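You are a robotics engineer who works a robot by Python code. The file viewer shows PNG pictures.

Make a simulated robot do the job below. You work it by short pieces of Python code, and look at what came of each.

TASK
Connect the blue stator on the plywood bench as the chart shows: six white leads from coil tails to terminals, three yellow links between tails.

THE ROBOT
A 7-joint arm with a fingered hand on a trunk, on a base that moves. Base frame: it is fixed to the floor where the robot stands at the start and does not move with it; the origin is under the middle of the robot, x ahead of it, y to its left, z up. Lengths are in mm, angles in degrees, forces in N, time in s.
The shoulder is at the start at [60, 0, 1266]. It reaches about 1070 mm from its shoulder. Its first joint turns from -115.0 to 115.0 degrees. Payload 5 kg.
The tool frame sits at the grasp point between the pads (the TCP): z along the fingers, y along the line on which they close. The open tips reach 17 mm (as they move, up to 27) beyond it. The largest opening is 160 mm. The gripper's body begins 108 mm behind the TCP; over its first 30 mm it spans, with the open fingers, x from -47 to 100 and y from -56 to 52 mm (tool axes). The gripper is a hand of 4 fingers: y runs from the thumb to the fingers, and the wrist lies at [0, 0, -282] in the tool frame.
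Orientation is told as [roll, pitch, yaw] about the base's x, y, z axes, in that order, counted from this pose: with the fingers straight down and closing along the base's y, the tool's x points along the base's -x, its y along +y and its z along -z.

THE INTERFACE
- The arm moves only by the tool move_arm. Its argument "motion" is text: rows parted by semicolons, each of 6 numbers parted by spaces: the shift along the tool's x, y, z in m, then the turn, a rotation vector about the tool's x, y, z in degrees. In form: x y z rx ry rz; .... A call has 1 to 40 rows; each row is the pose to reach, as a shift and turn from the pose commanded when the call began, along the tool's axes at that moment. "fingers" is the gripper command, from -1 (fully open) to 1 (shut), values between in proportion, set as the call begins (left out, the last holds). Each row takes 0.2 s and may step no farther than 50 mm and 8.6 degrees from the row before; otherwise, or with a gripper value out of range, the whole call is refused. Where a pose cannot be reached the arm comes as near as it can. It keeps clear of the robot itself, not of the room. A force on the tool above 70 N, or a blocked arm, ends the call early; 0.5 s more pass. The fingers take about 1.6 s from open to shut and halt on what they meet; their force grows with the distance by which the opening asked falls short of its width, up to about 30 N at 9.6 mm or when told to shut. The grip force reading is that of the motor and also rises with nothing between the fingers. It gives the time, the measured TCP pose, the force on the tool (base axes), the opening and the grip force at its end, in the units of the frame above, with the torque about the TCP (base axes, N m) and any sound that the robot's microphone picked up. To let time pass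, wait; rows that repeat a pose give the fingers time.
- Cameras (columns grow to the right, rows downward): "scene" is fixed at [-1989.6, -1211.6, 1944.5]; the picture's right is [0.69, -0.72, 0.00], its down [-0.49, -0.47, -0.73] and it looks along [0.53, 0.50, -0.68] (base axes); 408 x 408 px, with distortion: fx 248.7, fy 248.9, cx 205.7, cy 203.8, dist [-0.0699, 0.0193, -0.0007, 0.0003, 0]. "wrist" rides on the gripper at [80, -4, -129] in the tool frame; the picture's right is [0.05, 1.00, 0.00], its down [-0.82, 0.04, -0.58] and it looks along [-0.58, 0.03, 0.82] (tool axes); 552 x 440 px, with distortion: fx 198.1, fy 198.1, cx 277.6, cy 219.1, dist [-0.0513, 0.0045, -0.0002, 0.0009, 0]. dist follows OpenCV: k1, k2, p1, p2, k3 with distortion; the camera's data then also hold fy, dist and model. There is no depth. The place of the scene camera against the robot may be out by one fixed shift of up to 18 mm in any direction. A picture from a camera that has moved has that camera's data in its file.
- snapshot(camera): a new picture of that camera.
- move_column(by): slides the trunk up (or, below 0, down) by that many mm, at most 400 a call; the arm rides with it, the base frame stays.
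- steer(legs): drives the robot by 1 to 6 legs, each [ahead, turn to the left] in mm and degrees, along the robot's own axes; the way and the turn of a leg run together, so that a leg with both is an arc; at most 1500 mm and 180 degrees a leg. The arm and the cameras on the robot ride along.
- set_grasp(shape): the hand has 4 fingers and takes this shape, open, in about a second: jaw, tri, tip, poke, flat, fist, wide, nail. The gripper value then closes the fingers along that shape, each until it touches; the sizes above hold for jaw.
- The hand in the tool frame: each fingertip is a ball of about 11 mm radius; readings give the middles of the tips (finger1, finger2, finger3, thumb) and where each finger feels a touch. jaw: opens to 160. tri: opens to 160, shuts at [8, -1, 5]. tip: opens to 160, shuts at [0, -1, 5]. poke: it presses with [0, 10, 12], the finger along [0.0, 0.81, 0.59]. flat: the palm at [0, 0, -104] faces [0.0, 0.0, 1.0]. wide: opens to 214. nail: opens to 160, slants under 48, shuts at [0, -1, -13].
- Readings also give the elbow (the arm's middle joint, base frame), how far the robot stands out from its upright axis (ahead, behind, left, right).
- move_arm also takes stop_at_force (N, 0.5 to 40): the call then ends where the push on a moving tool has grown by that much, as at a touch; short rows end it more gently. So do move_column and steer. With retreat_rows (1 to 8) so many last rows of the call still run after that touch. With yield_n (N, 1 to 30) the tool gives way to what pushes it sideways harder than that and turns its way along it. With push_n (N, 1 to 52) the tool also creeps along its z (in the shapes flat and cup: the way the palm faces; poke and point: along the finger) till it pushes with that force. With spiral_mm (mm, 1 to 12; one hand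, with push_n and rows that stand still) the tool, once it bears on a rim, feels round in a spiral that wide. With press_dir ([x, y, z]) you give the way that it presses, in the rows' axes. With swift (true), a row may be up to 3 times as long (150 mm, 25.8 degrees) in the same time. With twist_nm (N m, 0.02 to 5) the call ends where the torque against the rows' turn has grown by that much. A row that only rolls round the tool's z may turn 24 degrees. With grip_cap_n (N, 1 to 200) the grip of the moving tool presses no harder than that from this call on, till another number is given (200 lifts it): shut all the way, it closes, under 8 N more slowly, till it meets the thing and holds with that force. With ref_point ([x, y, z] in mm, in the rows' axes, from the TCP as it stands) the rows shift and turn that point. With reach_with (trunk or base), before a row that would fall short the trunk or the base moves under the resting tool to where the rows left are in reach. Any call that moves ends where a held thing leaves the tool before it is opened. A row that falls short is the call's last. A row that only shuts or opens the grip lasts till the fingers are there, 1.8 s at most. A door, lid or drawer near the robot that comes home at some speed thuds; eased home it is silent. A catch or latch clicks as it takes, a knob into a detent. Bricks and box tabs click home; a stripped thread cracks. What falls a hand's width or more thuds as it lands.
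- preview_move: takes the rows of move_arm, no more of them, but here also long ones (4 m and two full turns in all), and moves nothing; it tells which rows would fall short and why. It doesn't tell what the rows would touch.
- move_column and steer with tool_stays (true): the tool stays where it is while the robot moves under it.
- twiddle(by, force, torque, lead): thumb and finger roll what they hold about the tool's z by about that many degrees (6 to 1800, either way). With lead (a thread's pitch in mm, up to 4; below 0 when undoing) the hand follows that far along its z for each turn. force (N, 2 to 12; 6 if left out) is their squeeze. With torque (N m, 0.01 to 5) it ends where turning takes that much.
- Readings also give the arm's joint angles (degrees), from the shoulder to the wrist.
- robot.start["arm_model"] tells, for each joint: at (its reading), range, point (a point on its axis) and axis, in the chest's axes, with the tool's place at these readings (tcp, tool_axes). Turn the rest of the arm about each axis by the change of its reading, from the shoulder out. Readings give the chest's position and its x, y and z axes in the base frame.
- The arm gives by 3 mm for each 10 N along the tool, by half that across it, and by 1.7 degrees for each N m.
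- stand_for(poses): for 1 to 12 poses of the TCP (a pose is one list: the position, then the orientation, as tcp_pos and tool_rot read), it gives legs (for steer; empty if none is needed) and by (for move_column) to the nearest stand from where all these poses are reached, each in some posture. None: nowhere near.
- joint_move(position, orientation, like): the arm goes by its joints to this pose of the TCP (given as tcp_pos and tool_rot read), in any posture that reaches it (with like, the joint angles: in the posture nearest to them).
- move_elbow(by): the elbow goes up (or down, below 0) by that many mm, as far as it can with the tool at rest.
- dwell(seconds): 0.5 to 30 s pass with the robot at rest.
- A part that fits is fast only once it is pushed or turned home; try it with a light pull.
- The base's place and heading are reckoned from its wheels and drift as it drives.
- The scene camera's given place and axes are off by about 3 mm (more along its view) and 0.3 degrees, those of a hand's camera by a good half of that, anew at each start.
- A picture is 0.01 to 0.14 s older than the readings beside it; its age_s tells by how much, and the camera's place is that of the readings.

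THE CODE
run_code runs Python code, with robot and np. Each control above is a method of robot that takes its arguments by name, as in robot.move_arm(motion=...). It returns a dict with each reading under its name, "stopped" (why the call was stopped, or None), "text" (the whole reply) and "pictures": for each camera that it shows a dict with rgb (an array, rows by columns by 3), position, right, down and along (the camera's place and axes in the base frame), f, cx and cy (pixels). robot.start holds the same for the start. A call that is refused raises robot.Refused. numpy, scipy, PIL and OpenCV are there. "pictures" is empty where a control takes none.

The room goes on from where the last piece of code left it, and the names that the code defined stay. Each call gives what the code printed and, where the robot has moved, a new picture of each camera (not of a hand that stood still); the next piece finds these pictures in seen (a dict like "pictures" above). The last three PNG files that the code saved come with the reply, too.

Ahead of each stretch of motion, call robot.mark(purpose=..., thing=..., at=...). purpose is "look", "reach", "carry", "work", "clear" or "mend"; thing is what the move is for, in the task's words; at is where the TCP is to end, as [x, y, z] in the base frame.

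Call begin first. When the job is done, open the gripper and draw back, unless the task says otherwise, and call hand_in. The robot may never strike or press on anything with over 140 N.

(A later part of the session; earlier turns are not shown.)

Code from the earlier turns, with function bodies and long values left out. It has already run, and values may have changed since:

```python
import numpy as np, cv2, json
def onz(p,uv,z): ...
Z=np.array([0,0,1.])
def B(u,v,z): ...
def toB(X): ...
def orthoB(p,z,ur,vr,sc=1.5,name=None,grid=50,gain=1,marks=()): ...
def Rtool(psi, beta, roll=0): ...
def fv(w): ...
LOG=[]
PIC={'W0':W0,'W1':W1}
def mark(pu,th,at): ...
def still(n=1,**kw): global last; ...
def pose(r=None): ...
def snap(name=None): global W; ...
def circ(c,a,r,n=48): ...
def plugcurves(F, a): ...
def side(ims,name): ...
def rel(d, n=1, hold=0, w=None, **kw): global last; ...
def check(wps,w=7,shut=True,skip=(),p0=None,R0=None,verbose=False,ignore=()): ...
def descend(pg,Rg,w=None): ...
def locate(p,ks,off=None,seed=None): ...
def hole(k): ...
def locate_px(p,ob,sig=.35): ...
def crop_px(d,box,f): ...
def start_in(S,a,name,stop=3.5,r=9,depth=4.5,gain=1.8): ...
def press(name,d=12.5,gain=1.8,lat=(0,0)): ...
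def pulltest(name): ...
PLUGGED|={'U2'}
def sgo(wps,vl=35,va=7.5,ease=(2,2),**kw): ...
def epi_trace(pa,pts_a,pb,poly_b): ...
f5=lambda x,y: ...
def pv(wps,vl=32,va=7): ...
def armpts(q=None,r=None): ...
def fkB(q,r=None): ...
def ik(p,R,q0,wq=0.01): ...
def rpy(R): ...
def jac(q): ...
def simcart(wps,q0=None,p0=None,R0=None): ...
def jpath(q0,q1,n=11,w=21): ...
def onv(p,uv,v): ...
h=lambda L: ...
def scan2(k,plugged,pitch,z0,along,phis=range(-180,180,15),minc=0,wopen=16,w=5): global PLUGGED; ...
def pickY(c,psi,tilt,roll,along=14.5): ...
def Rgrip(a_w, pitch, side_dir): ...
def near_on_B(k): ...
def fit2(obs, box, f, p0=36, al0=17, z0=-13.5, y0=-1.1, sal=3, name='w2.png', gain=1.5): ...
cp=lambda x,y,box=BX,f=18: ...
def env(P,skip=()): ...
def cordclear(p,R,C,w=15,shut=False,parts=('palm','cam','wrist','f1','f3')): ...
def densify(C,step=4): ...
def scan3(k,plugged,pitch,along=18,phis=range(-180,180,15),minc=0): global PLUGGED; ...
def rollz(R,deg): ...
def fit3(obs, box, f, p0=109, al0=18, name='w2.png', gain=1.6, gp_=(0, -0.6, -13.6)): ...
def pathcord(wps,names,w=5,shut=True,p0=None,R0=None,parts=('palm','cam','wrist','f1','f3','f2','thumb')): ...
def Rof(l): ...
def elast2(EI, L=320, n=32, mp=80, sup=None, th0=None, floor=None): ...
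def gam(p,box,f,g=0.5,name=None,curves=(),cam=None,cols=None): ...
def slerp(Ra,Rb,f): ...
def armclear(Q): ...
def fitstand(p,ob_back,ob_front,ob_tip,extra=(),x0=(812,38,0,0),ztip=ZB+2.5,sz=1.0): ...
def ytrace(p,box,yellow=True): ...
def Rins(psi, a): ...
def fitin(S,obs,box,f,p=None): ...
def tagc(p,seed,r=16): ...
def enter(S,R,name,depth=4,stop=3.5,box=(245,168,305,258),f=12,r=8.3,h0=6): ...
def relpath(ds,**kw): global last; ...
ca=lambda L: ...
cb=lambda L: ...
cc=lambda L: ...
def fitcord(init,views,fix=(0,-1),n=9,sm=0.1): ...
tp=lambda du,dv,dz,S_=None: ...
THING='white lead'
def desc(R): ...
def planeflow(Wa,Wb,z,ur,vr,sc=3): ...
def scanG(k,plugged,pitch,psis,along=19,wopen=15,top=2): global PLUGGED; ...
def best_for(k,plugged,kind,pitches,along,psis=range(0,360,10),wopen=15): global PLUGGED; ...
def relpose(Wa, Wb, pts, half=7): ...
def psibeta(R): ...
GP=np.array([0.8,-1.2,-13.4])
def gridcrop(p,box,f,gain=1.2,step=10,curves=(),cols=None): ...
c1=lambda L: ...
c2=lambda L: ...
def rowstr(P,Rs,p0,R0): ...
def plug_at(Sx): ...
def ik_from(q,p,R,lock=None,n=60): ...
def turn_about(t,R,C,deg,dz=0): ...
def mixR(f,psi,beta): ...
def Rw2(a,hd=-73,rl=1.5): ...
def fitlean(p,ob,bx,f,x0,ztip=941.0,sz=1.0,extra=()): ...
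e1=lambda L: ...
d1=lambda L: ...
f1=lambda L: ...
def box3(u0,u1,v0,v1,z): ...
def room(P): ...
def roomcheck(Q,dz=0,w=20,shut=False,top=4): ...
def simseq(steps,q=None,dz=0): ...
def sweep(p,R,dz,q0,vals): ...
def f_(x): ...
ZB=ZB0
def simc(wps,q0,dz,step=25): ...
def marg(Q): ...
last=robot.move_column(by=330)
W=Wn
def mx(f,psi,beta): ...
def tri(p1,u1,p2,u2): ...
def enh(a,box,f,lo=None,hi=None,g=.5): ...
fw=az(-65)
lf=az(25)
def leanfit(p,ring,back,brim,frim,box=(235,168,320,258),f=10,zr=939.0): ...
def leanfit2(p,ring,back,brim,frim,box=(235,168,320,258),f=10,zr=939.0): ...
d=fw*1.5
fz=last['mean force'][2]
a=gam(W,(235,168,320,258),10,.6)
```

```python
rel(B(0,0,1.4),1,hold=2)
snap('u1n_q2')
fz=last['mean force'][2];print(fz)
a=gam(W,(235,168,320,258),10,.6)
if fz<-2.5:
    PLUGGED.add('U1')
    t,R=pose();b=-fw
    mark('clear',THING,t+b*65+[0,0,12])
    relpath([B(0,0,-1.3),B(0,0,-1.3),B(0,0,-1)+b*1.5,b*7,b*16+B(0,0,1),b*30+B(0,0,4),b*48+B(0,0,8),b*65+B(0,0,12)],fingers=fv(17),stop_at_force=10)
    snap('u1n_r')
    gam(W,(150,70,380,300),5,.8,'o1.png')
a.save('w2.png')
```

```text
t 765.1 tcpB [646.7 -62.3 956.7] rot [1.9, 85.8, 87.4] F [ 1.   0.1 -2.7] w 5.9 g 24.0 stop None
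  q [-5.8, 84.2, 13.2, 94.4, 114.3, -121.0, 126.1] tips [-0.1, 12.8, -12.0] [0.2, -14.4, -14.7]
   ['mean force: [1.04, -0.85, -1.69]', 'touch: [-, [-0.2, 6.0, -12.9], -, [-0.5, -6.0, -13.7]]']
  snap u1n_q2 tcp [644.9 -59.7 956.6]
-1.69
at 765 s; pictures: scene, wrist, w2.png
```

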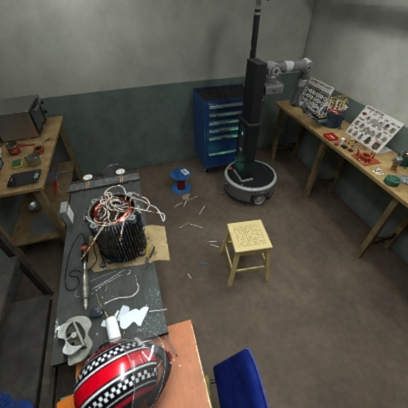

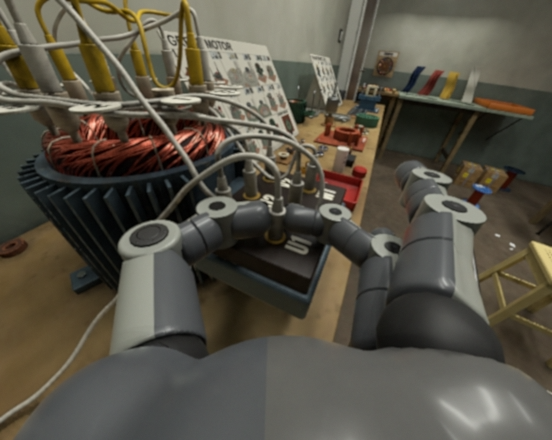

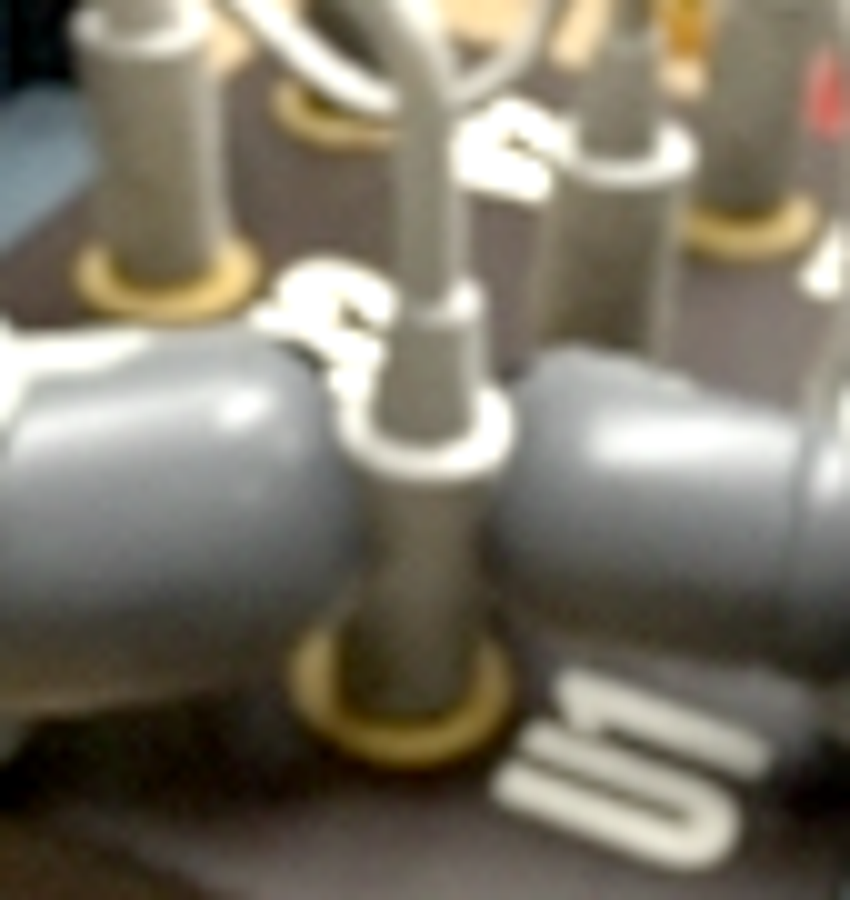

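```python
rel(B(0,0,1.0),1,hold=2)
snap('u1n_q3')
fz=last['mean force'][2];print(fz)
a=gam(W,(235,168,320,258),10,.6)
if fz<-2.8:
    PLUGGED.add('U1')
    t,R=pose();b=-fw
    mark('clear',THING,t+b*65+[0,0,12])
    relpath([B(0,0,-1.6),B(0,0,-1.6),B(0,0,-1)+b*1.5,b*7,b*16+B(0,0,1),b*30+B(0,0,4),b*48+B(0,0,8),b*65+B(0,0,12)],fingers=fv(17),stop_at_force=10)
    snap('u1n_r')
    gam(W,(150,70,380,300),5,.8,'o1.png')
a.save('w2.png')
```

```text
t 765.8 tcpB [645.3 -62.  959.4] rot [2.3, 85.7, 87.7] F [-0.7 -1.  -1.8] w 5.9 g 24.3 stop None
  q [-5.8, 84.0, 13.2, 94.6, 114.3, -120.9, 126.0] tips [-0.1, 12.8, -12.0] [0.2, -14.4, -14.7]
   ['mean force: [-0.57, 0.03, -1.64]', 'touch: [-, [0.0, 6.1, -13.0], -, [-0.4, -6.7, -13.5]]']
  snap u1n_q3 tcp [645.2 -61.3 959. ]
-1.64
at 766 s; pictures: scene, wrist, w2.png
```

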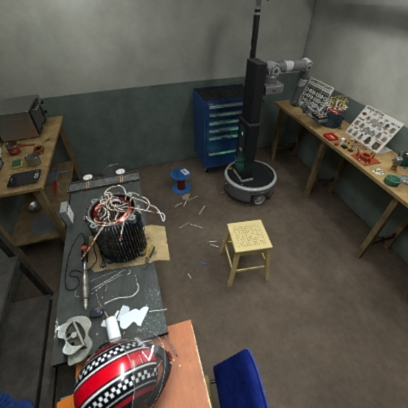

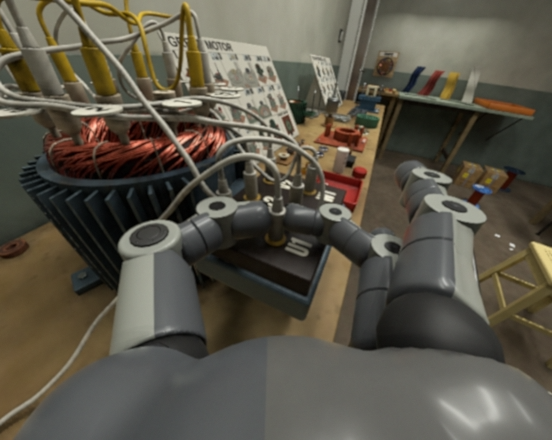

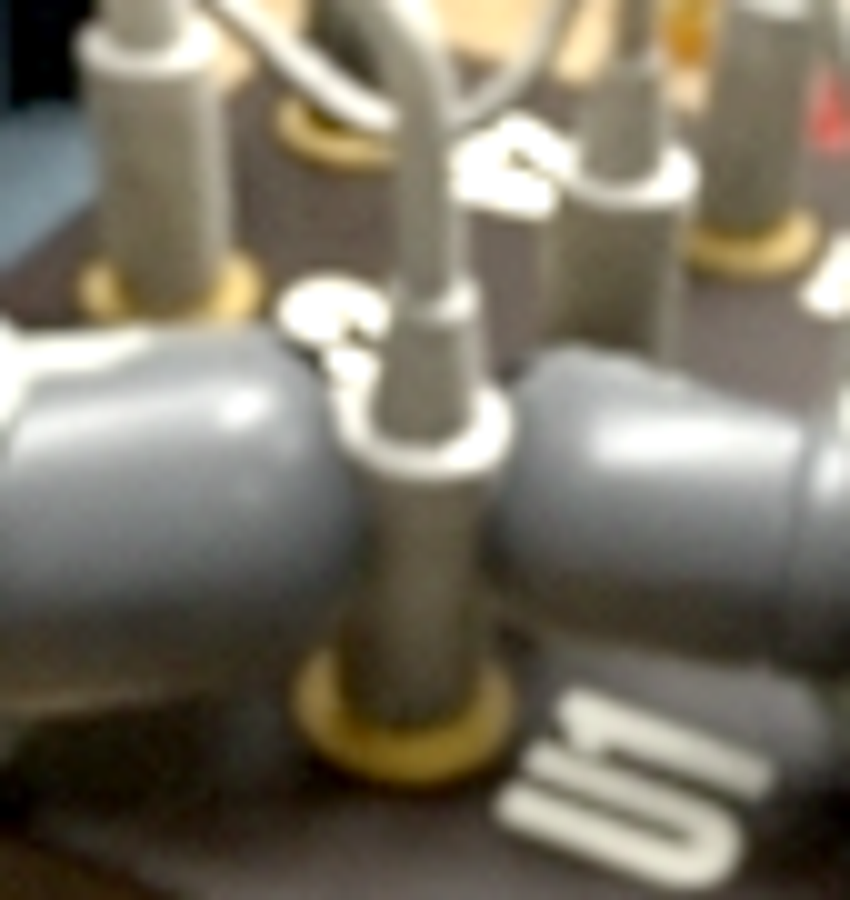

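```python
leanfit2(W,(405,700),424,479,730)
idx=[i for i,r in enumerate(LOG) if 'heard' in r['text']]
for i in idx:
    for j in range(i,min(i+4,len(LOG))):
        r=LOG[j]
        print('*' if j==i else ' ',r['time'],toB(np.array(r['tcp_pos'])).round(1),toB(np.array(r.get('mean force') or r['contact_force'])).round(1),r['width'],[l for l in r['text'].split('\n') if 'heard' in l])
```

```text
gap, lean fwd, lean left [ 3.6 -5.2  0. ] axis at x=0 (tool) [  0.   -1.  -13.2] along 17.6 hole tool [-20.8  -1.   -9.6]
* 41.8 [ 650.6 -124.9  961.4] [-3.4  1.6 15. ] 5.1 ['heard: snap']
  42.9 [ 651.6 -124.8  961.3] [-3.4  3.4 -1.3] 5.0 []
  43.6 [ 651.1 -125.5  963.2] [-2.6  2.5 -3.4] 5.0 []
  46.0 [ 650.9 -125.5  962.7] [-0.5 -0.1  0.1] 23.8 []
* 73.5 [ 841.6 -160.5 1035.1] [ 0.7 -1.4  9. ] 0.3 ['heard: snap']
  74.8 [ 841.8 -160.7 1035.2] [-0.1 -0.3 -2.5] 0.0 []
  76.4 [ 841.6 -160.  1035.8] [ 0.  -0.1 -0.7] 21.0 []
  79.1 [ 720.7  -89.7 1191.7] [-0.6 -0.1  0.8] 21.0 []
* 105.0 [697.  -88.1 954.1] [-2.7 -0.6 18.6] 5.8 ['heard: snap']
  106.2 [696.9 -89.1 957.5] [-2.1  1.4 -2.5] 4.9 []
  107.3 [699.3 -89.3 961.5] [-2.3  1.1 -1.5] 4.9 []
  108.1 [698.8 -88.  968.2] [ 0.2 -0.2  0.9] 4.9 ['heard: pop']
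* 108.1 [698.8 -88.  968.2] [ 0.2 -0.2  0.9] 4.9 ['heard: pop']
  110.5 [696.8 -89.  954.8] [-2.1  1.2 10.9] 5.5 ['heard: snap']
  111.6 [698.5 -88.9 956. ] [-2.8 -0.1 -2.6] 5.3 []
  112.8 [696.6 -89.  958.1] [-2.1  0.1  0. ] 21.7 []
* 110.5 [696.8 -89.  954.8] [-2.1  1.2 10.9] 5.5 ['heard: snap']
  111.6 [698.5 -88.9 956. ] [-2.8 -0.1 -2.6] 5.3 []
  112.8 [696.6 -89.  958.1] [-2.1  0.1  0. ] 21.7 []
  114.1 [ 673.6  -96.6 1030.2] [ 0.6 -0.1 -0.9] 21.0 []
* 143.3 [ 892.7 -110.9 1039.2] [-0.8 -0.8  8.4] 0.1 ['heard: snap']
  144.2 [ 892.7 -110.9 1039.2] [-0.7 -0.9  4.4] 0.1 []
  145.1 [ 893.  -110.9 1039.3] [-3.5 -0.9 -3.6] 0.1 []
  146.0 [ 894.  -108.8 1040.2] [-0.4 -0.2 -0.5] 19.7 []
* 184.8 [ 695.3 -127.9  958.2] [-1.2 -0.7 12.6] 4.5 ['heard: snap']
  185.7 [ 695.1 -128.1  958.6] [-0.6 -0.   4.4] 4.4 []
  186.6 [ 695.7 -128.8  959.7] [-1.8  2.2  0.2] 3.8 []
  187.9 [ 696.9 -128.9  960.8] [-0.4  0.   0.4] 20.2 []
* 221.9 [ 772.6 -143.5 1038.3] [-2.4 -1.7 15.7] 1.3 ['heard: snap']
  223.0 [ 772.7 -143.4 1038.3] [-4.4 -1.2  0.5] 1.3 []
  224.9 [ 772.8 -143.4 1038.3] [-0.4 -0.  -0.2] 20.3 []
  228.0 [ 692.1 -127.7 1162.3] [ 0.2  0.5 -0.9] 20.4 []
* 261.3 [ 810.8 -169.5 1035.2] [ 0.3 -2.1  8.1] 6.6 ['heard: snap']
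  262.2 [ 810.5 -171.4 1037. ] [-1.  -2.  -0.8] 5.7 []
  263.5 [ 811.3 -168.3 1036.6] [-0.5 -0.8 -0.4] 19.4 []
  265.3 [ 801.3 -162.5 1143.4] [ 0.1 -0.   0.7] 19.2 []
* 293.3 [ 838.8  -25.9 1031.4] [ 1.9 -2.1 11.5] 6.9 ['heard: snap']
  294.2 [ 839.4  -25.3 1029.9] [ 2.1 -2.1 -0.2] 6.3 []
  295.5 [ 839.2  -25.4 1030.6] [ 0.5 -1.   0.4] 23.1 []
  297.4 [ 832.7   58.5 1076.2] [ 0.1  0.4 -0.3] 22.0 []
* 308.5 [729.5 187.6 965.2] [0.2 0.9 0.4] 0.1 ['heard: thud']
  313.4 [725.3 152.9 865.1] [-1.1 -0.1  0. ] 20.3 []
  314.6 [728.7 168.5 831.5] [ 0.8  0.4 -0.3] 20.3 []
  317.3 [717.9 139.2 824.7] [0.5 0.7 1.3] 19.8 []
* 340.6 [ 769.4  -42.9 1037.5] [-3.5 -0.3  8.5] 0.2 ['heard: snap']
  342.8 [ 769.5  -42.9 1037.6] [-0.3 -0.3 -0. ] 18.1 []
  344.7 [ 728.    22.4 1052.5] [ 0.7 -0.4  0. ] 18.1 []
  350.1 [815.2  60.8 863.5] [1.  0.1 0.7] 17.8 []
* 379.5 [ 892.8  -78.2 1032.4] [ 1.3  0.7 11.8] 6.3 ['heard: snap']
  380.4 [ 892.5  -79.2 1032.5] [-0.2  0.5  0. ] 5.1 []
  381.1 [ 892.5  -79.4 1033. ] [0.1 2.  0.2] 4.9 []
  382.4 [ 893.3  -79.9 1033.5] [ 0.4  1.9 -1.4] 16.6 []
* 398.5 [ 777.3  -51.9 1057.8] [ 0.   0.  -0.3] 6.4 ['heard: pop']
  401.2 [ 759.1 -115.6 1062.7] [-0.2 -1.4  0. ] 6.1 []
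  403.2 [ 759.9 -120.9 1043.1] [ 0.3 -0.1  2.4] 6.1 []
  405.2 [ 760.9 -120.4 1034. ] [-0.2 -1.2 10.3] 6.5 ['heard: snap']
* 405.2 [ 760.9 -120.4 1034. ] [-0.2 -1.2 10.3] 6.5 ['heard: snap']
  406.1 [ 759.5 -118.7 1035.1] [ 0.2 -1.5 -3. ] 5.4 []
  407.4 [ 760.4 -117.6 1036.9] [-0.4 -0.6 -1.4] 16.9 []
  413.0 [753.  272.5 867.5] [0.5 0.1 0.3] 17.4 []
* 433.3 [ 770.   -42.9 1039. ] [-3.1  0.9 12.5] 0.1 ['heard: snap']
  434.2 [ 770.   -42.9 1039.3] [-2.7  0.2 -5.9] 0.0 []
  436.1 [ 770.2  -42.7 1039.4] [-0.7 -0.2 -0.7] 17.0 []
  438.2 [ 737.1   24.5 1057.7] [ 0.6  0.1 -0.4] 17.2 []
* 461.2 [ 867.3 -145.6 1030.3] [-0.   1.1 11.4] 7.5 ['heard: snap']
  462.1 [ 868.  -146.7 1031.4] [ 3.1  0.  -0.1] 6.6 []
  463.4 [ 868.2 -146.5 1031.7] [ 1.9 -0.2  1.2] 15.7 []
  468.1 [ 896.1 -132.6 1128.8] [-0.4  0.1  0. ] 15.2 []
* 489.8 [640.4 -91.3 952.9] [-1.5 -0.9  9.4] 0.8 ['heard: snap']
  490.9 [640.6 -92.2 953.2] [-1.4 -0.1 -7.8] 0.5 []
  491.7 [640.4 -92.4 953.4] [0.5 0.4 0.3] 9.0 []
  495.5 [657.  196.6 926.1] [ 0.2  0.  -0.4] 19.8 []
* 515.2 [640.8 -52.8 954.5] [-1.1  0.7  0.3] 0.3 ['heard: snap']
  516.8 [641.  -52.9 954.3] [-0.2  0.1  0.3] 16.3 []
  518.0 [615.6 -16.  967.4] [-0.3 -0.9 -0.7] 16.4 []
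  527.5 [618.2 -29.8 960. ] [-0.2  0.2  0.1] 16.4 []
* 532.2 [646.6 -52.5 966.6] [-0.3  0.1  0.4] 5.7 ['heard: pop']
  535.1 [ 715.2  -88.5 1147.9] [ 0.7  0.  -0.3] 5.8 []
  539.0 [ 865.5  -36.3 1125.3] [-0.3 -0.1  0.5] 5.8 []
  541.3 [ 892.4  -27.  1070.3] [-0.6 -0.3 -0.1] 5.8 []
* 564.1 [ 877.9  -45.1 1031.2] [0.8 1.1 8.2] 5.4 ['heard: snap']
  565.0 [ 877.8  -45.  1031.6] [-0.   0.3  1.2] 4.8 []
  565.9 [ 879.8  -45.1 1030.7] [-0.5 -0.1  0.3] 16.5 []
  569.6 [ 874.7  -29.3 1107.9] [ 1.4  0.2 -0.1] 17.6 []
* 624.2 [618.8 213.5 872.1] [ 0.2 -1.   0.3] 20.1 ['heard: thud, thud']
  627.1 [435.7 341.5 718.9] [-0.2  1.3  0.4] 20.1 []
  634.7 [397.4 400.2 423. ] [-0.7  0.4  0.6] 20.1 []
  641.7 [562.1 301.5  39.3] [ 0.2  0.5 -0.7] 18.2 []
* 683.9 [684.2 -53.4 955.2] [-9.5  2.8 17.4] 0.6 ['heard: snap']
  685.0 [684.  -53.5 955.3] [-6.7  3.3  2.5] 0.6 []
  685.7 [683.8 -53.5 955.7] [-6.   3.4 -5.8] 0.5 []
  689.1 [672.1  -3.5 971.1] [ 0.6 -0.4  1.3] 10.9 []
* 713.0 [ 800.8  -23.5 1040.4] [-0.5 -1.   8.1] 0.5 ['heard: snap']
  713.9 [ 800.8  -23.6 1040.4] [ 0.  -0.8 -0.9] 0.4 []
  714.6 [ 800.8  -23.6 1040.5] [-0.3 -0.2 -5.8] 0.4 []
  717.9 [ 791.7   29.3 1053.4] [1.2 0.5 0.2] 10.7 []
* 763.4 [646.4 -62.5 956.5] [-1.5 -1.  10.1] 6.3 ['heard: snap']
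  764.3 [644.5 -61.6 956.3] [ 1.  -1.  -0.3] 6.0 []
  765.1 [646.7 -62.3 956.7] [ 1.3 -0.2 -1.7] 5.9 []
  765.8 [645.3 -62.  959.4] [-0.5 -0.3 -1.6] 5.9 []
at 766 s; pictures: none, as the robot has not moved
```

```python
mark('work',THING,pose()[0]+[0,0,-3])
d=fw*0.7
relpath([d+B(0,0,-1.3),d+B(0,0,-2.7),d+B(0,0,-4.1),d+B(0,0,-5.5),d+B(0,0,-6.9),d+B(0,0,-6.9),d+B(0,0,-6.9)],stop_at_force=16)
snap('u1n_s')
print(last.get('touch'),toB(np.array(last['contact_force'])).round(1))
side([gam(PIC['u1n_p'],(235,168,320,258),10,.6),gam(W,(235,168,320,258),10,.6)],'w2.png')
```

```text
t 767.4 tcpB [646.2 -63.3 957.4] rot [1.4, 85.5, 87.0] F [-1.9  0.9  7.3] w 6.0 g 24.5 stop None
  q [-5.6, 84.3, 13.2, 94.2, 113.7, -120.5, 125.6] tips [-0.1, 12.8, -12.0] [0.2, -14.4, -14.7]
   ['mean force: [-1.14, 0.85, 7.74]', 'touch: [-, [0.3, 6.5, -13.2], -, [0.3, -5.6, -14.3]]']
  snap u1n_s tcp [647.7 -61.3 955.9]
[None, [0.3, 6.5, -13.2], None, [0.3, -5.6, -14.3]] [-1.9  0.9  7.3]
at 767 s; pictures: scene, wrist, w2.png
```

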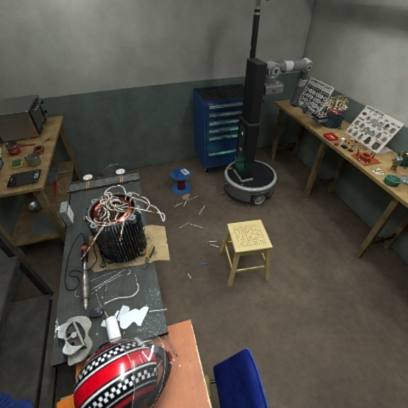

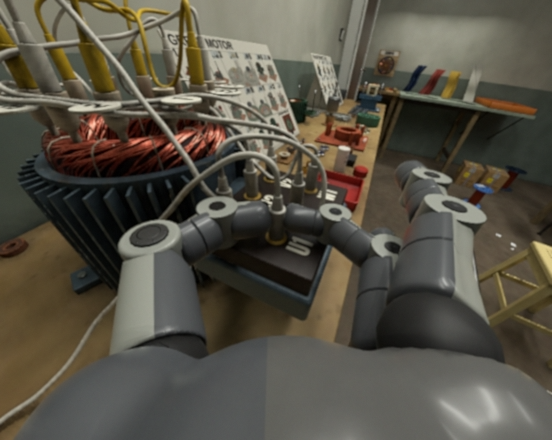

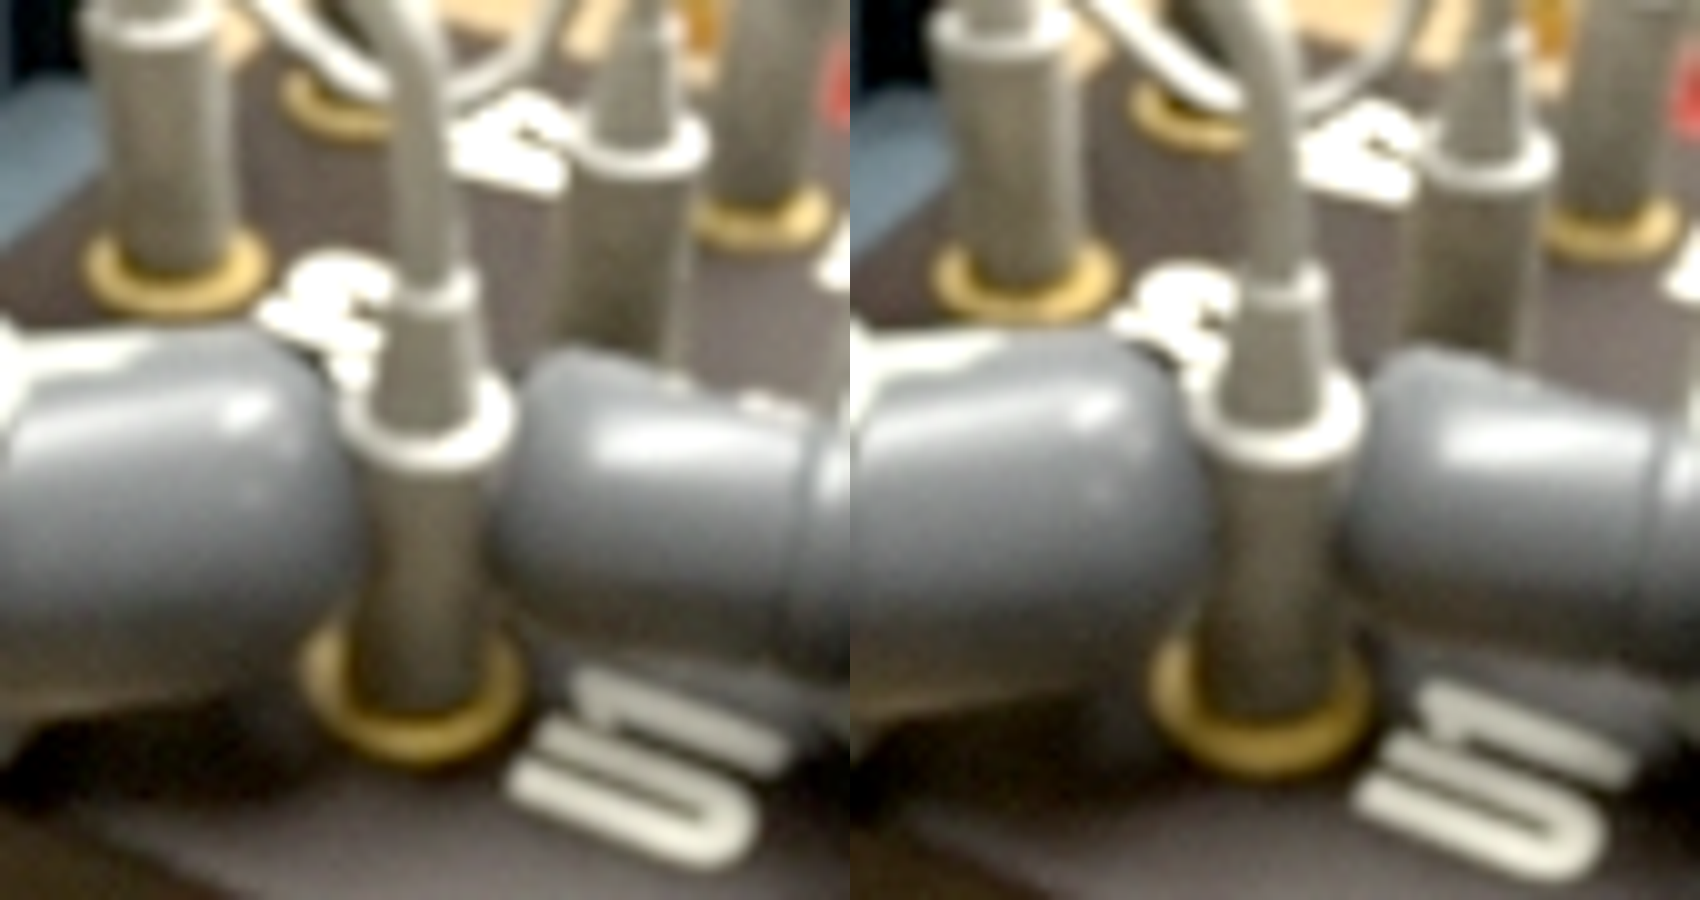

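```python
d=-fw*0.3-lf*0.3
relpath([d+B(0,0,-0.8),d+B(0,0,-1.6),d+B(0,0,-2.4),d+B(0,0,-2.4),d+B(0,0,-2.4)],stop_at_force=10)
snap('u1n_t')
print(last.get('touch'),toB(np.array(last['contact_force'])).round(1))
side([gam(PIC['u1n_p'],(235,168,320,258),10,.6),gam(W,(235,168,320,258),10,.6)],'w2.png')
```

```text
t 768.6 tcpB [647.5 -62.2 955.6] rot [0.3, 85.5, 86.0] F [-1.  -0.9 14.4] w 6.0 g 24.2 stop None
  q [-5.7, 84.5, 13.1, 94.0, 113.6, -120.4, 125.6] tips [-0.1, 12.8, -12.0] [0.2, -14.4, -14.7]
   ['mean force: [-1.88, 0.26, 14.96]', 'touch: [-, [1.2, 5.8, -12.9], -, [-0.5, -5.2, -14.3]]']
  snap u1n_t tcp [646.4 -60.7 954.6]
[None, [1.2, 5.8, -12.9], None, [-0.5, -5.2, -14.3]] [-1.  -0.9 14.4]
at 769 s; pictures: scene, wrist, w2.png
```

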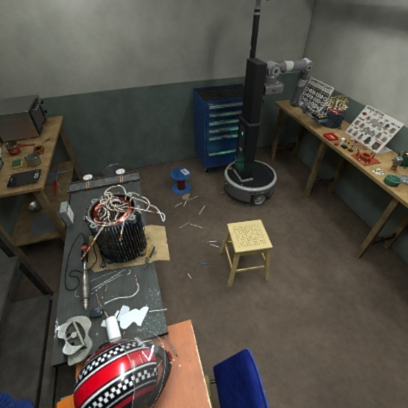

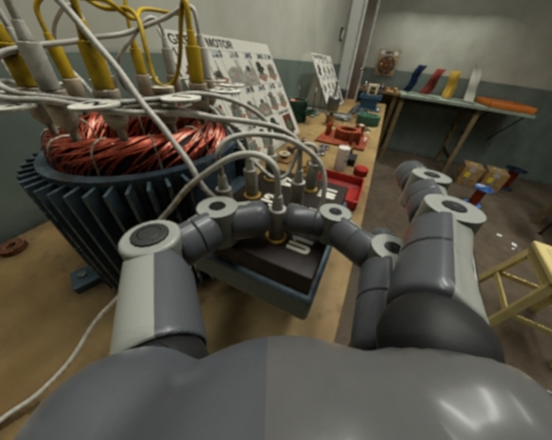

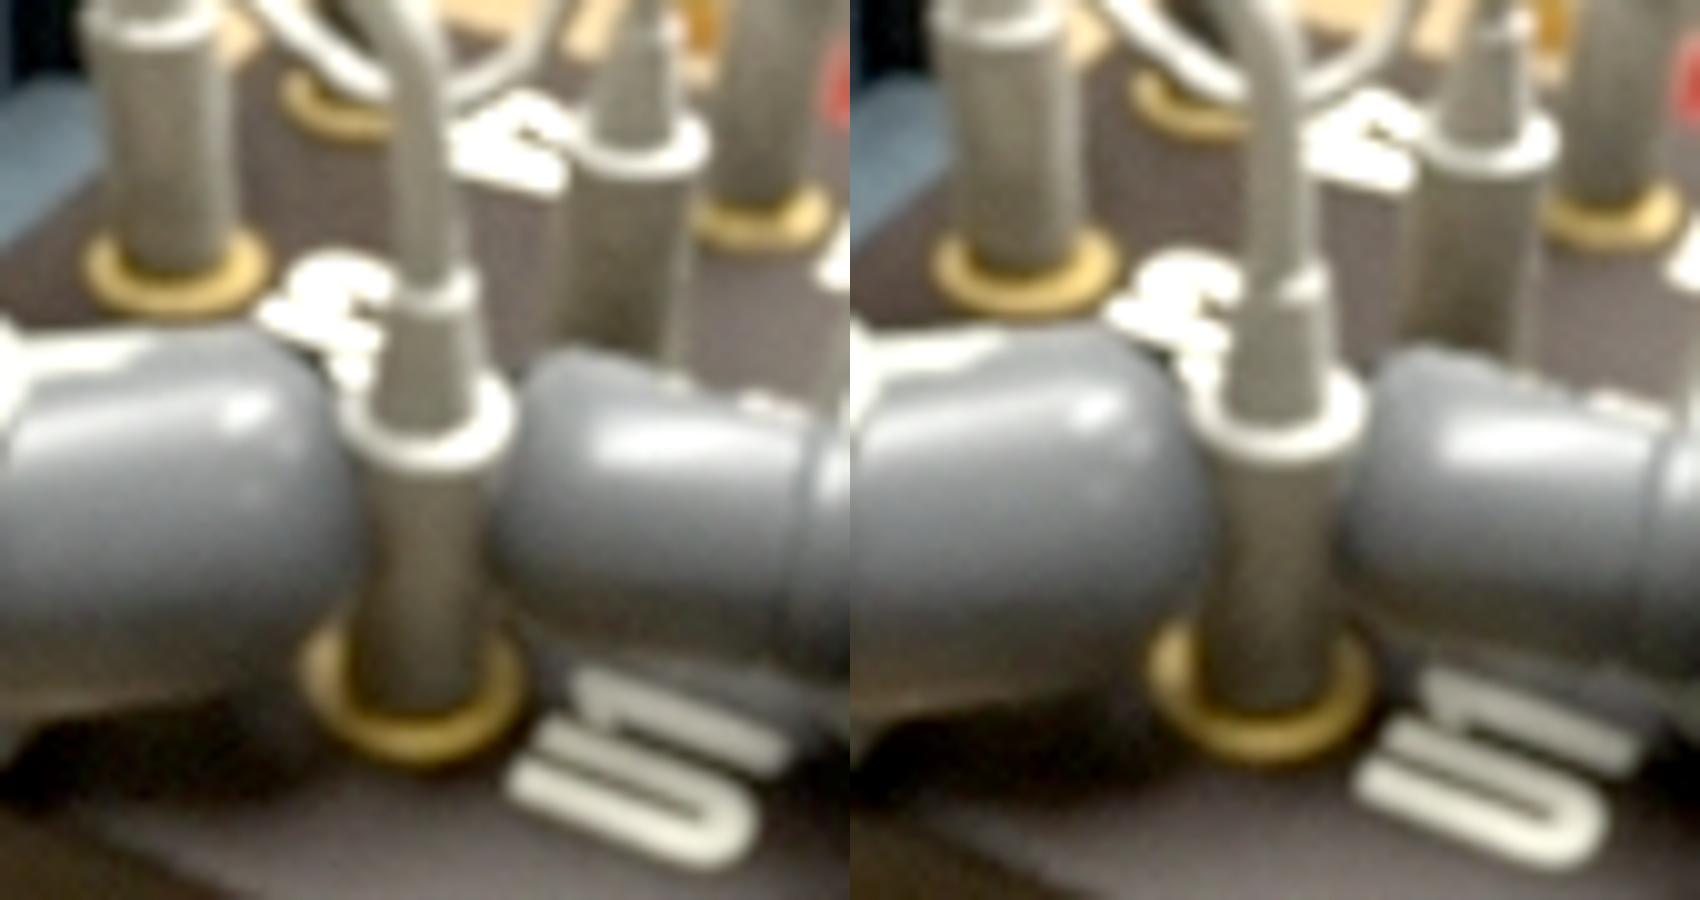

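```python
PLUGGED.add('U1')
t,R=pose();b=-fw
mark('clear',THING,t+b*65+[0,0,12])
rel(B(0,0,5.2),2)
relpath([B(0,0,0.3),B(0,0,0.6)+b*1,b*6+B(0,0,1),b*15+B(0,0,2),b*30+B(0,0,5),b*48+B(0,0,9),b*65+B(0,0,13)],fingers=fv(17),stop_at_force=10)
snap('u1n_r')
gam(W,(170,70,370,250),7,.8,'o1.png')
```

```text
t 769.2 tcpB [647.6 -61.7 955.7] rot [1.2, 85.3, 86.8] F [ 0.2 -1.3  3.7] w 5.7 g 24.0 stop None
  q [-5.2, 84.0, 13.7, 94.6, 113.9, -121.3, 125.9] tips [-0.1, 12.8, -12.0] [0.2, -14.4, -14.7]
   ['touch: [-, [-0.3, 5.8, -13.2], -, [-0.5, -5.8, -14.0]]']
t 773.2 tcpB [618.3  -2.6 968.8] rot [1.8, 85.5, 87.4] F [-0.4 -0.3  1.7] w 18.1 g 0.0 stop None
  q [-13.0, 83.1, 14.3, 95.8, 123.2, -123.3, 129.2] tips [0.0, 18.9, -11.3] [-0.1, -20.9, -13.6]
   []
  snap u1n_r tcp [617.8  -1.4 967.3]
at 773 s; pictures: scene, wrist, o1.png
```

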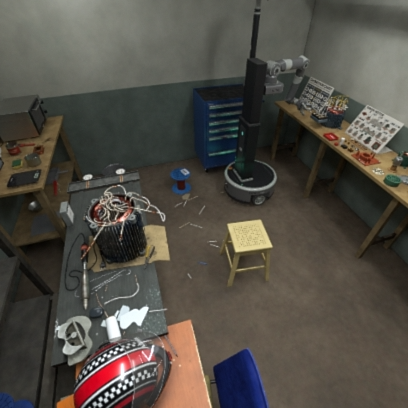

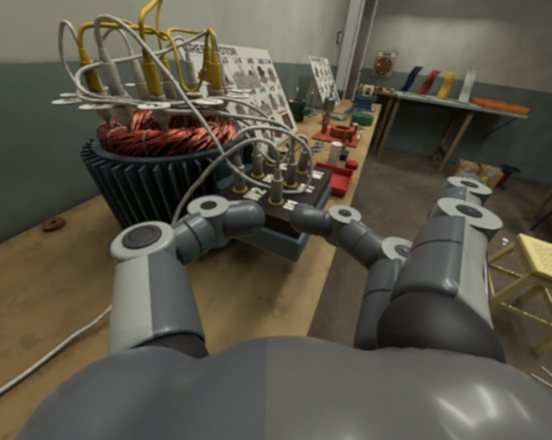

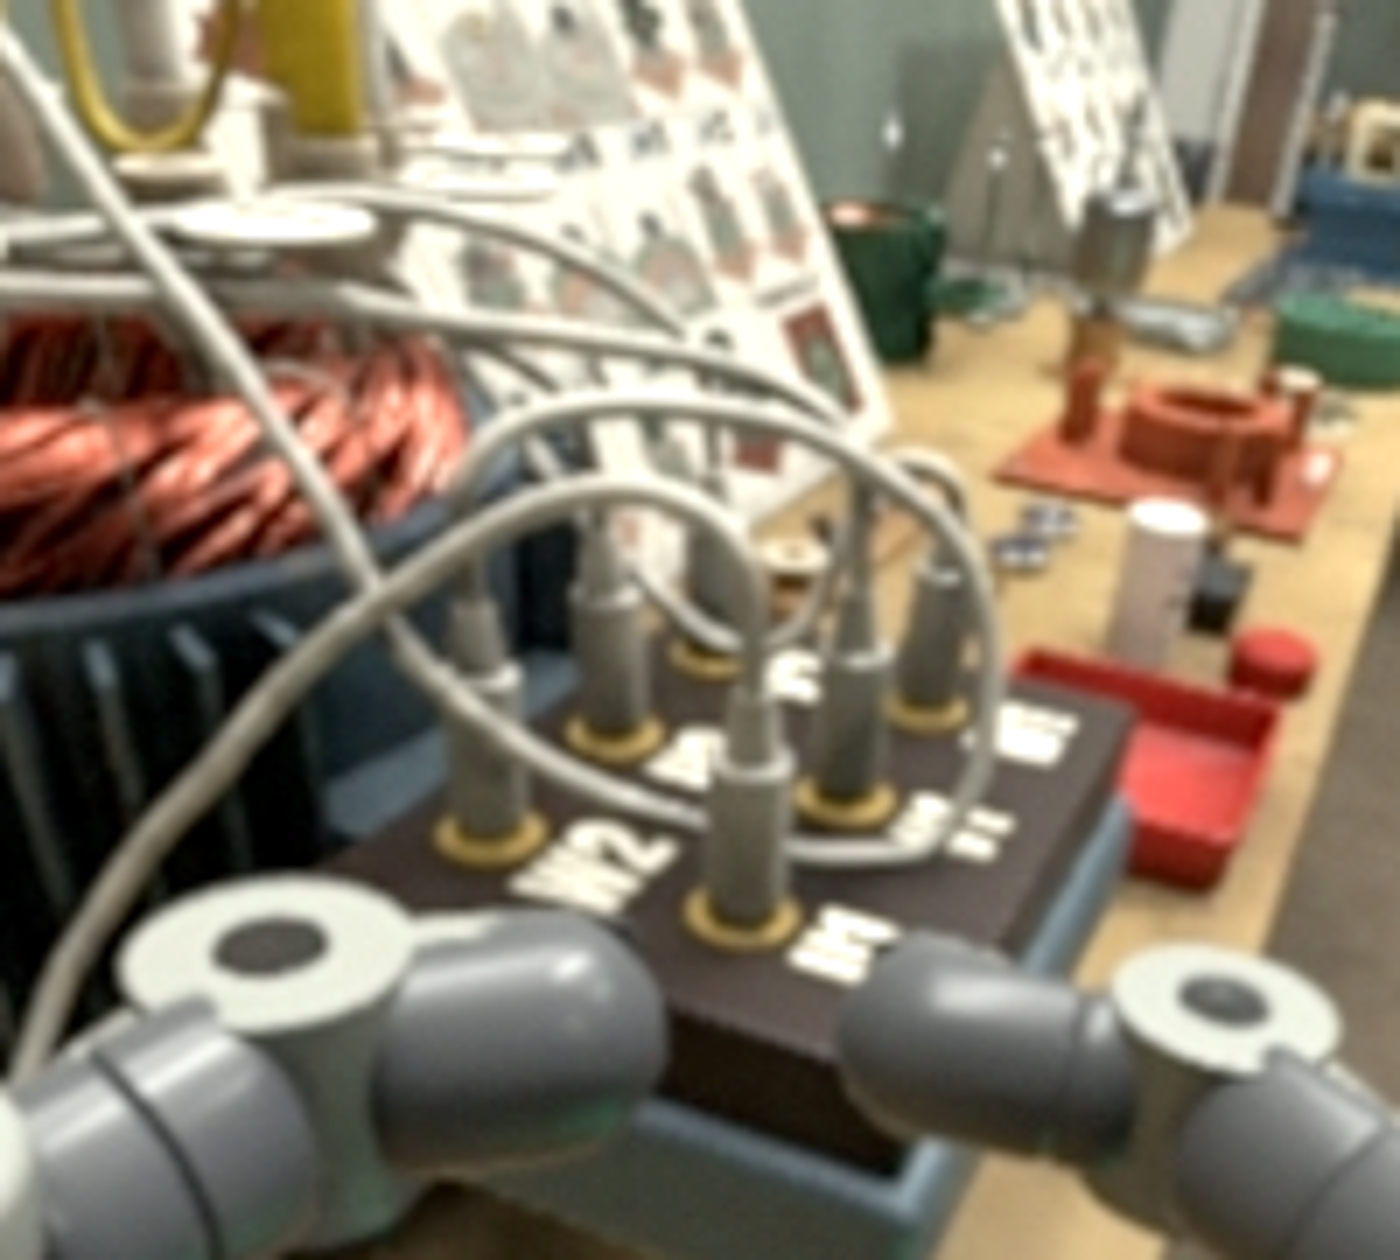

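```python
def avgsnap(n=12):
    ps=[robot.snapshot(camera='wrist')['pictures']['wrist'] for i in range(n)]
    p=dict(ps[0]);p['rgb']=np.mean([q['rgb'].astype(float) for q in ps],0).round().astype(np.uint8);p['tcp']=W['tcp'];return p
A=avgsnap();PIC['term_all']=A
bx0=(170,70,370,250)
ob={'U1':cp(743,912,bx0,7),'W2':cp(490,830,bx0,7),'V1':cp(845,796,bx0,7),'U2':cp(614,731,bx0,7),'W1':cp(927,705,bx0,7)}
LOC=locate_px(A,ob)
cv=[]
for k in ['U1','V1','W1','U2','V2','W2']:
    c=plugcurves(LOC[k],-Z);cv+=[c[0],c[1],circ(LOC[k],Z,8.4)]
gam(A,(225,135,320,212),16,.7,'o1.png',curves=cv)
gam(A,(225,135,320,212),16,.7,'o2.png')
```

```text
shift [-0.6  2.6 -0.6] [ 0.01 -0.02  0.01] res {'U1': [-0.1, -0.2], 'W2': [-0.0, 0.2], 'V1': [0.1, -0.1], 'U2': [0.3, 0.1], 'W1': [-0.1, 0.1]}
at 773 s; pictures: o1.png, o2.png
```

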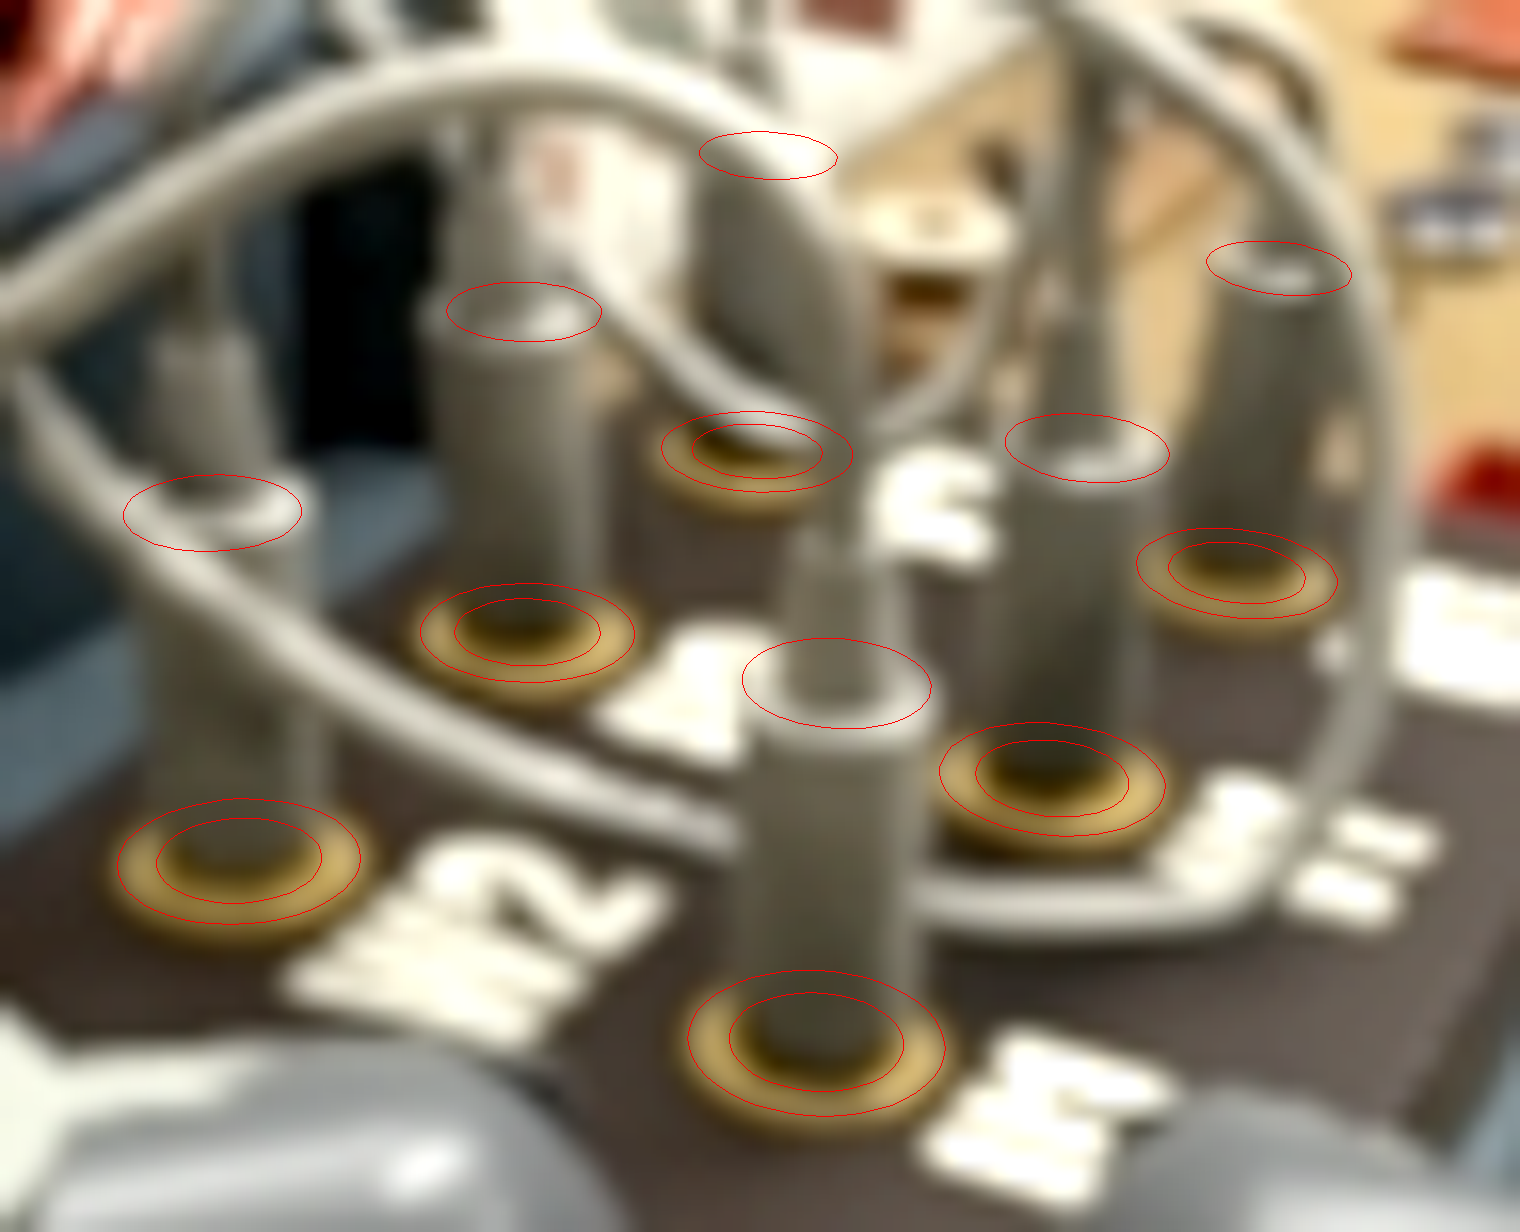

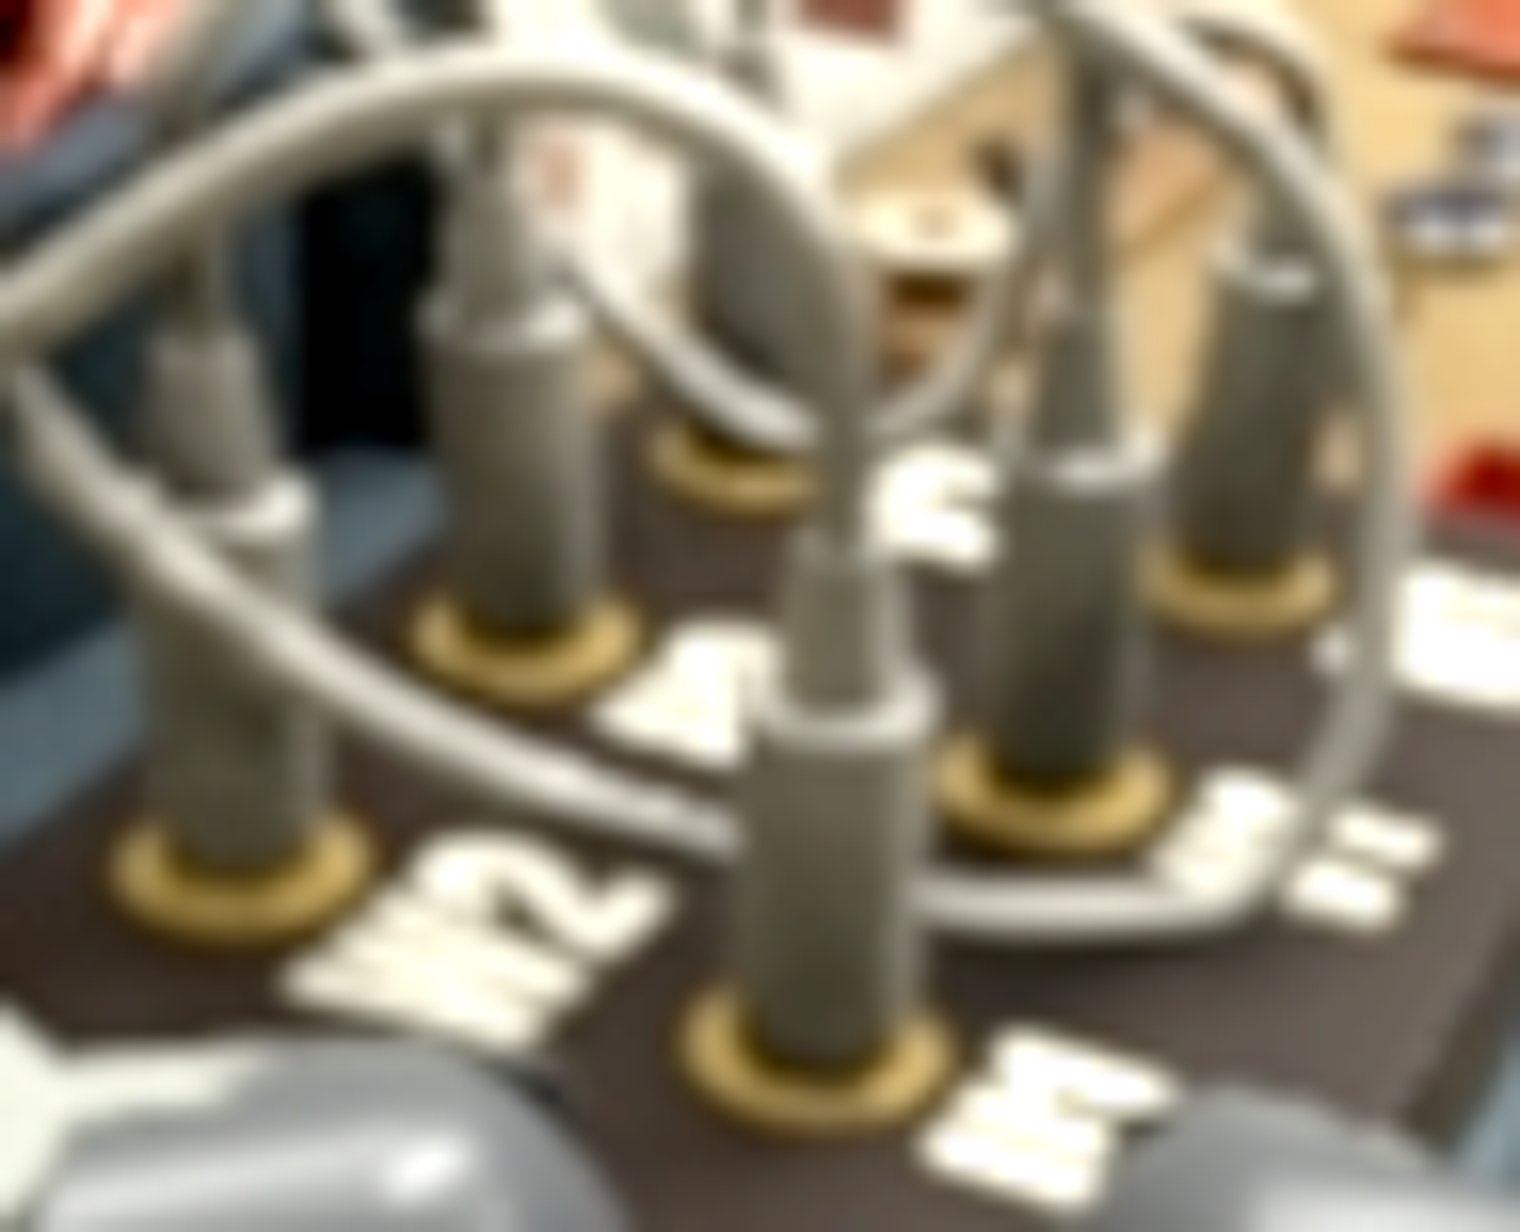

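```python
for px in [(110,308),(80,332),(40,364),(2,392)]: print(toB(onz(A,np.array(px),ZB+2)).round())
t,R=pose()
R1=Rtool(-108,0,6)
wp=[(B(610,55,995),slerp(R,R1,.15)),(B(670,190,970),slerp(R,R1,.65)),(B(745,270,905),R1)]
check(wp,w=18,shut=False)
Q=simc(wp,last['joint angles'],0);print(marg(Q),Q[-1].round());print(pv(wp))
```

```text
[785.  95. 822.]
[788. 129. 822.]
[791. 166. 822.]
[796. 194. 822.]
n 33 wrist dist 565 724 min at 3 [(45.5, 'f2', 'board', 0), (56.0, 'f2', 'box', 0), (63.1, 'f2', 'plugU1', 0), (82.6, 'thumb', 'plugW2', 0), (84.6, 'thumb', 'bench', 32)]
(np.float64(31.01064029326588), (np.int64(19), np.int64(4))) [  9.  92.  64.  56. 133. -83.  86.]
(16, 'every row is in reach')
at 773 s; pictures: scene, wrist
```

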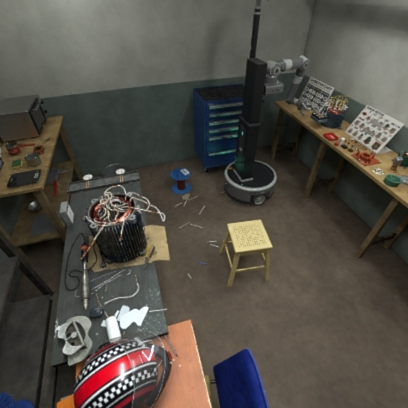

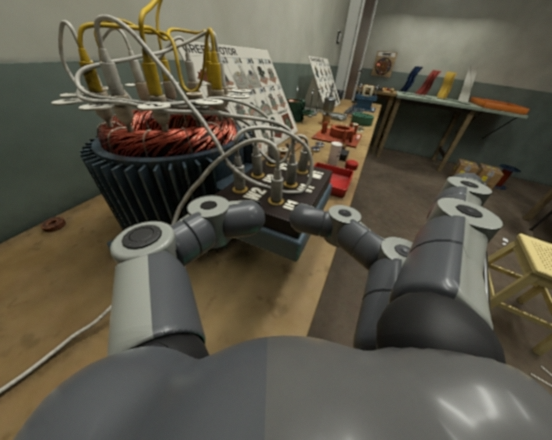

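```python
R1=Rtool(-98,-2,7)
wp=[(B(608,55,995),slerp(R,R1,.15)),(B(640,170,965),slerp(R,R1,.65)),(B(680,240,905),R1)]
check(wp,w=18,shut=False)
mark('reach',THING,B(770,240,905))
sgo(wp,vl=30,va=7)
snap('t1_h0')
orthoB(W,ZB+5.7,(660,920),(60,400),3,'o2.png',grid=20,gain=1.3)
```

```text
n 32 wrist dist 560 658 min at 3 [(46.0, 'f2', 'board', 0), (56.5, 'f2', 'box', 0), (63.5, 'f2', 'plugU1', 0), (83.2, 'thumb', 'plugW2', 0), (84.1, 'thumb', 'bench', 31)]
t 776.8 tcpB [681.8 238.3 906.8] rot [7.1, -1.6, 52.1] F [ 0.1  0.5 -0.4] w 18.1 g 0.0 stop None
  q [20.4, 90.0, 64.9, 77.0, 126.2, -79.5, 83.9] tips [0.0, 18.9, -11.3] [-0.1, -20.9, -13.6]
  rows 16 err [ 1.8 -1.7  1.8] [-0.25  0.31 -0.15]
   ["joints allow a turn about the tool's z of: [110.0, -210.0]"]
  snap t1_h0 tcp [680.9 238.  905.2]
at 777 s; pictures: scene, wrist, o2.png
```

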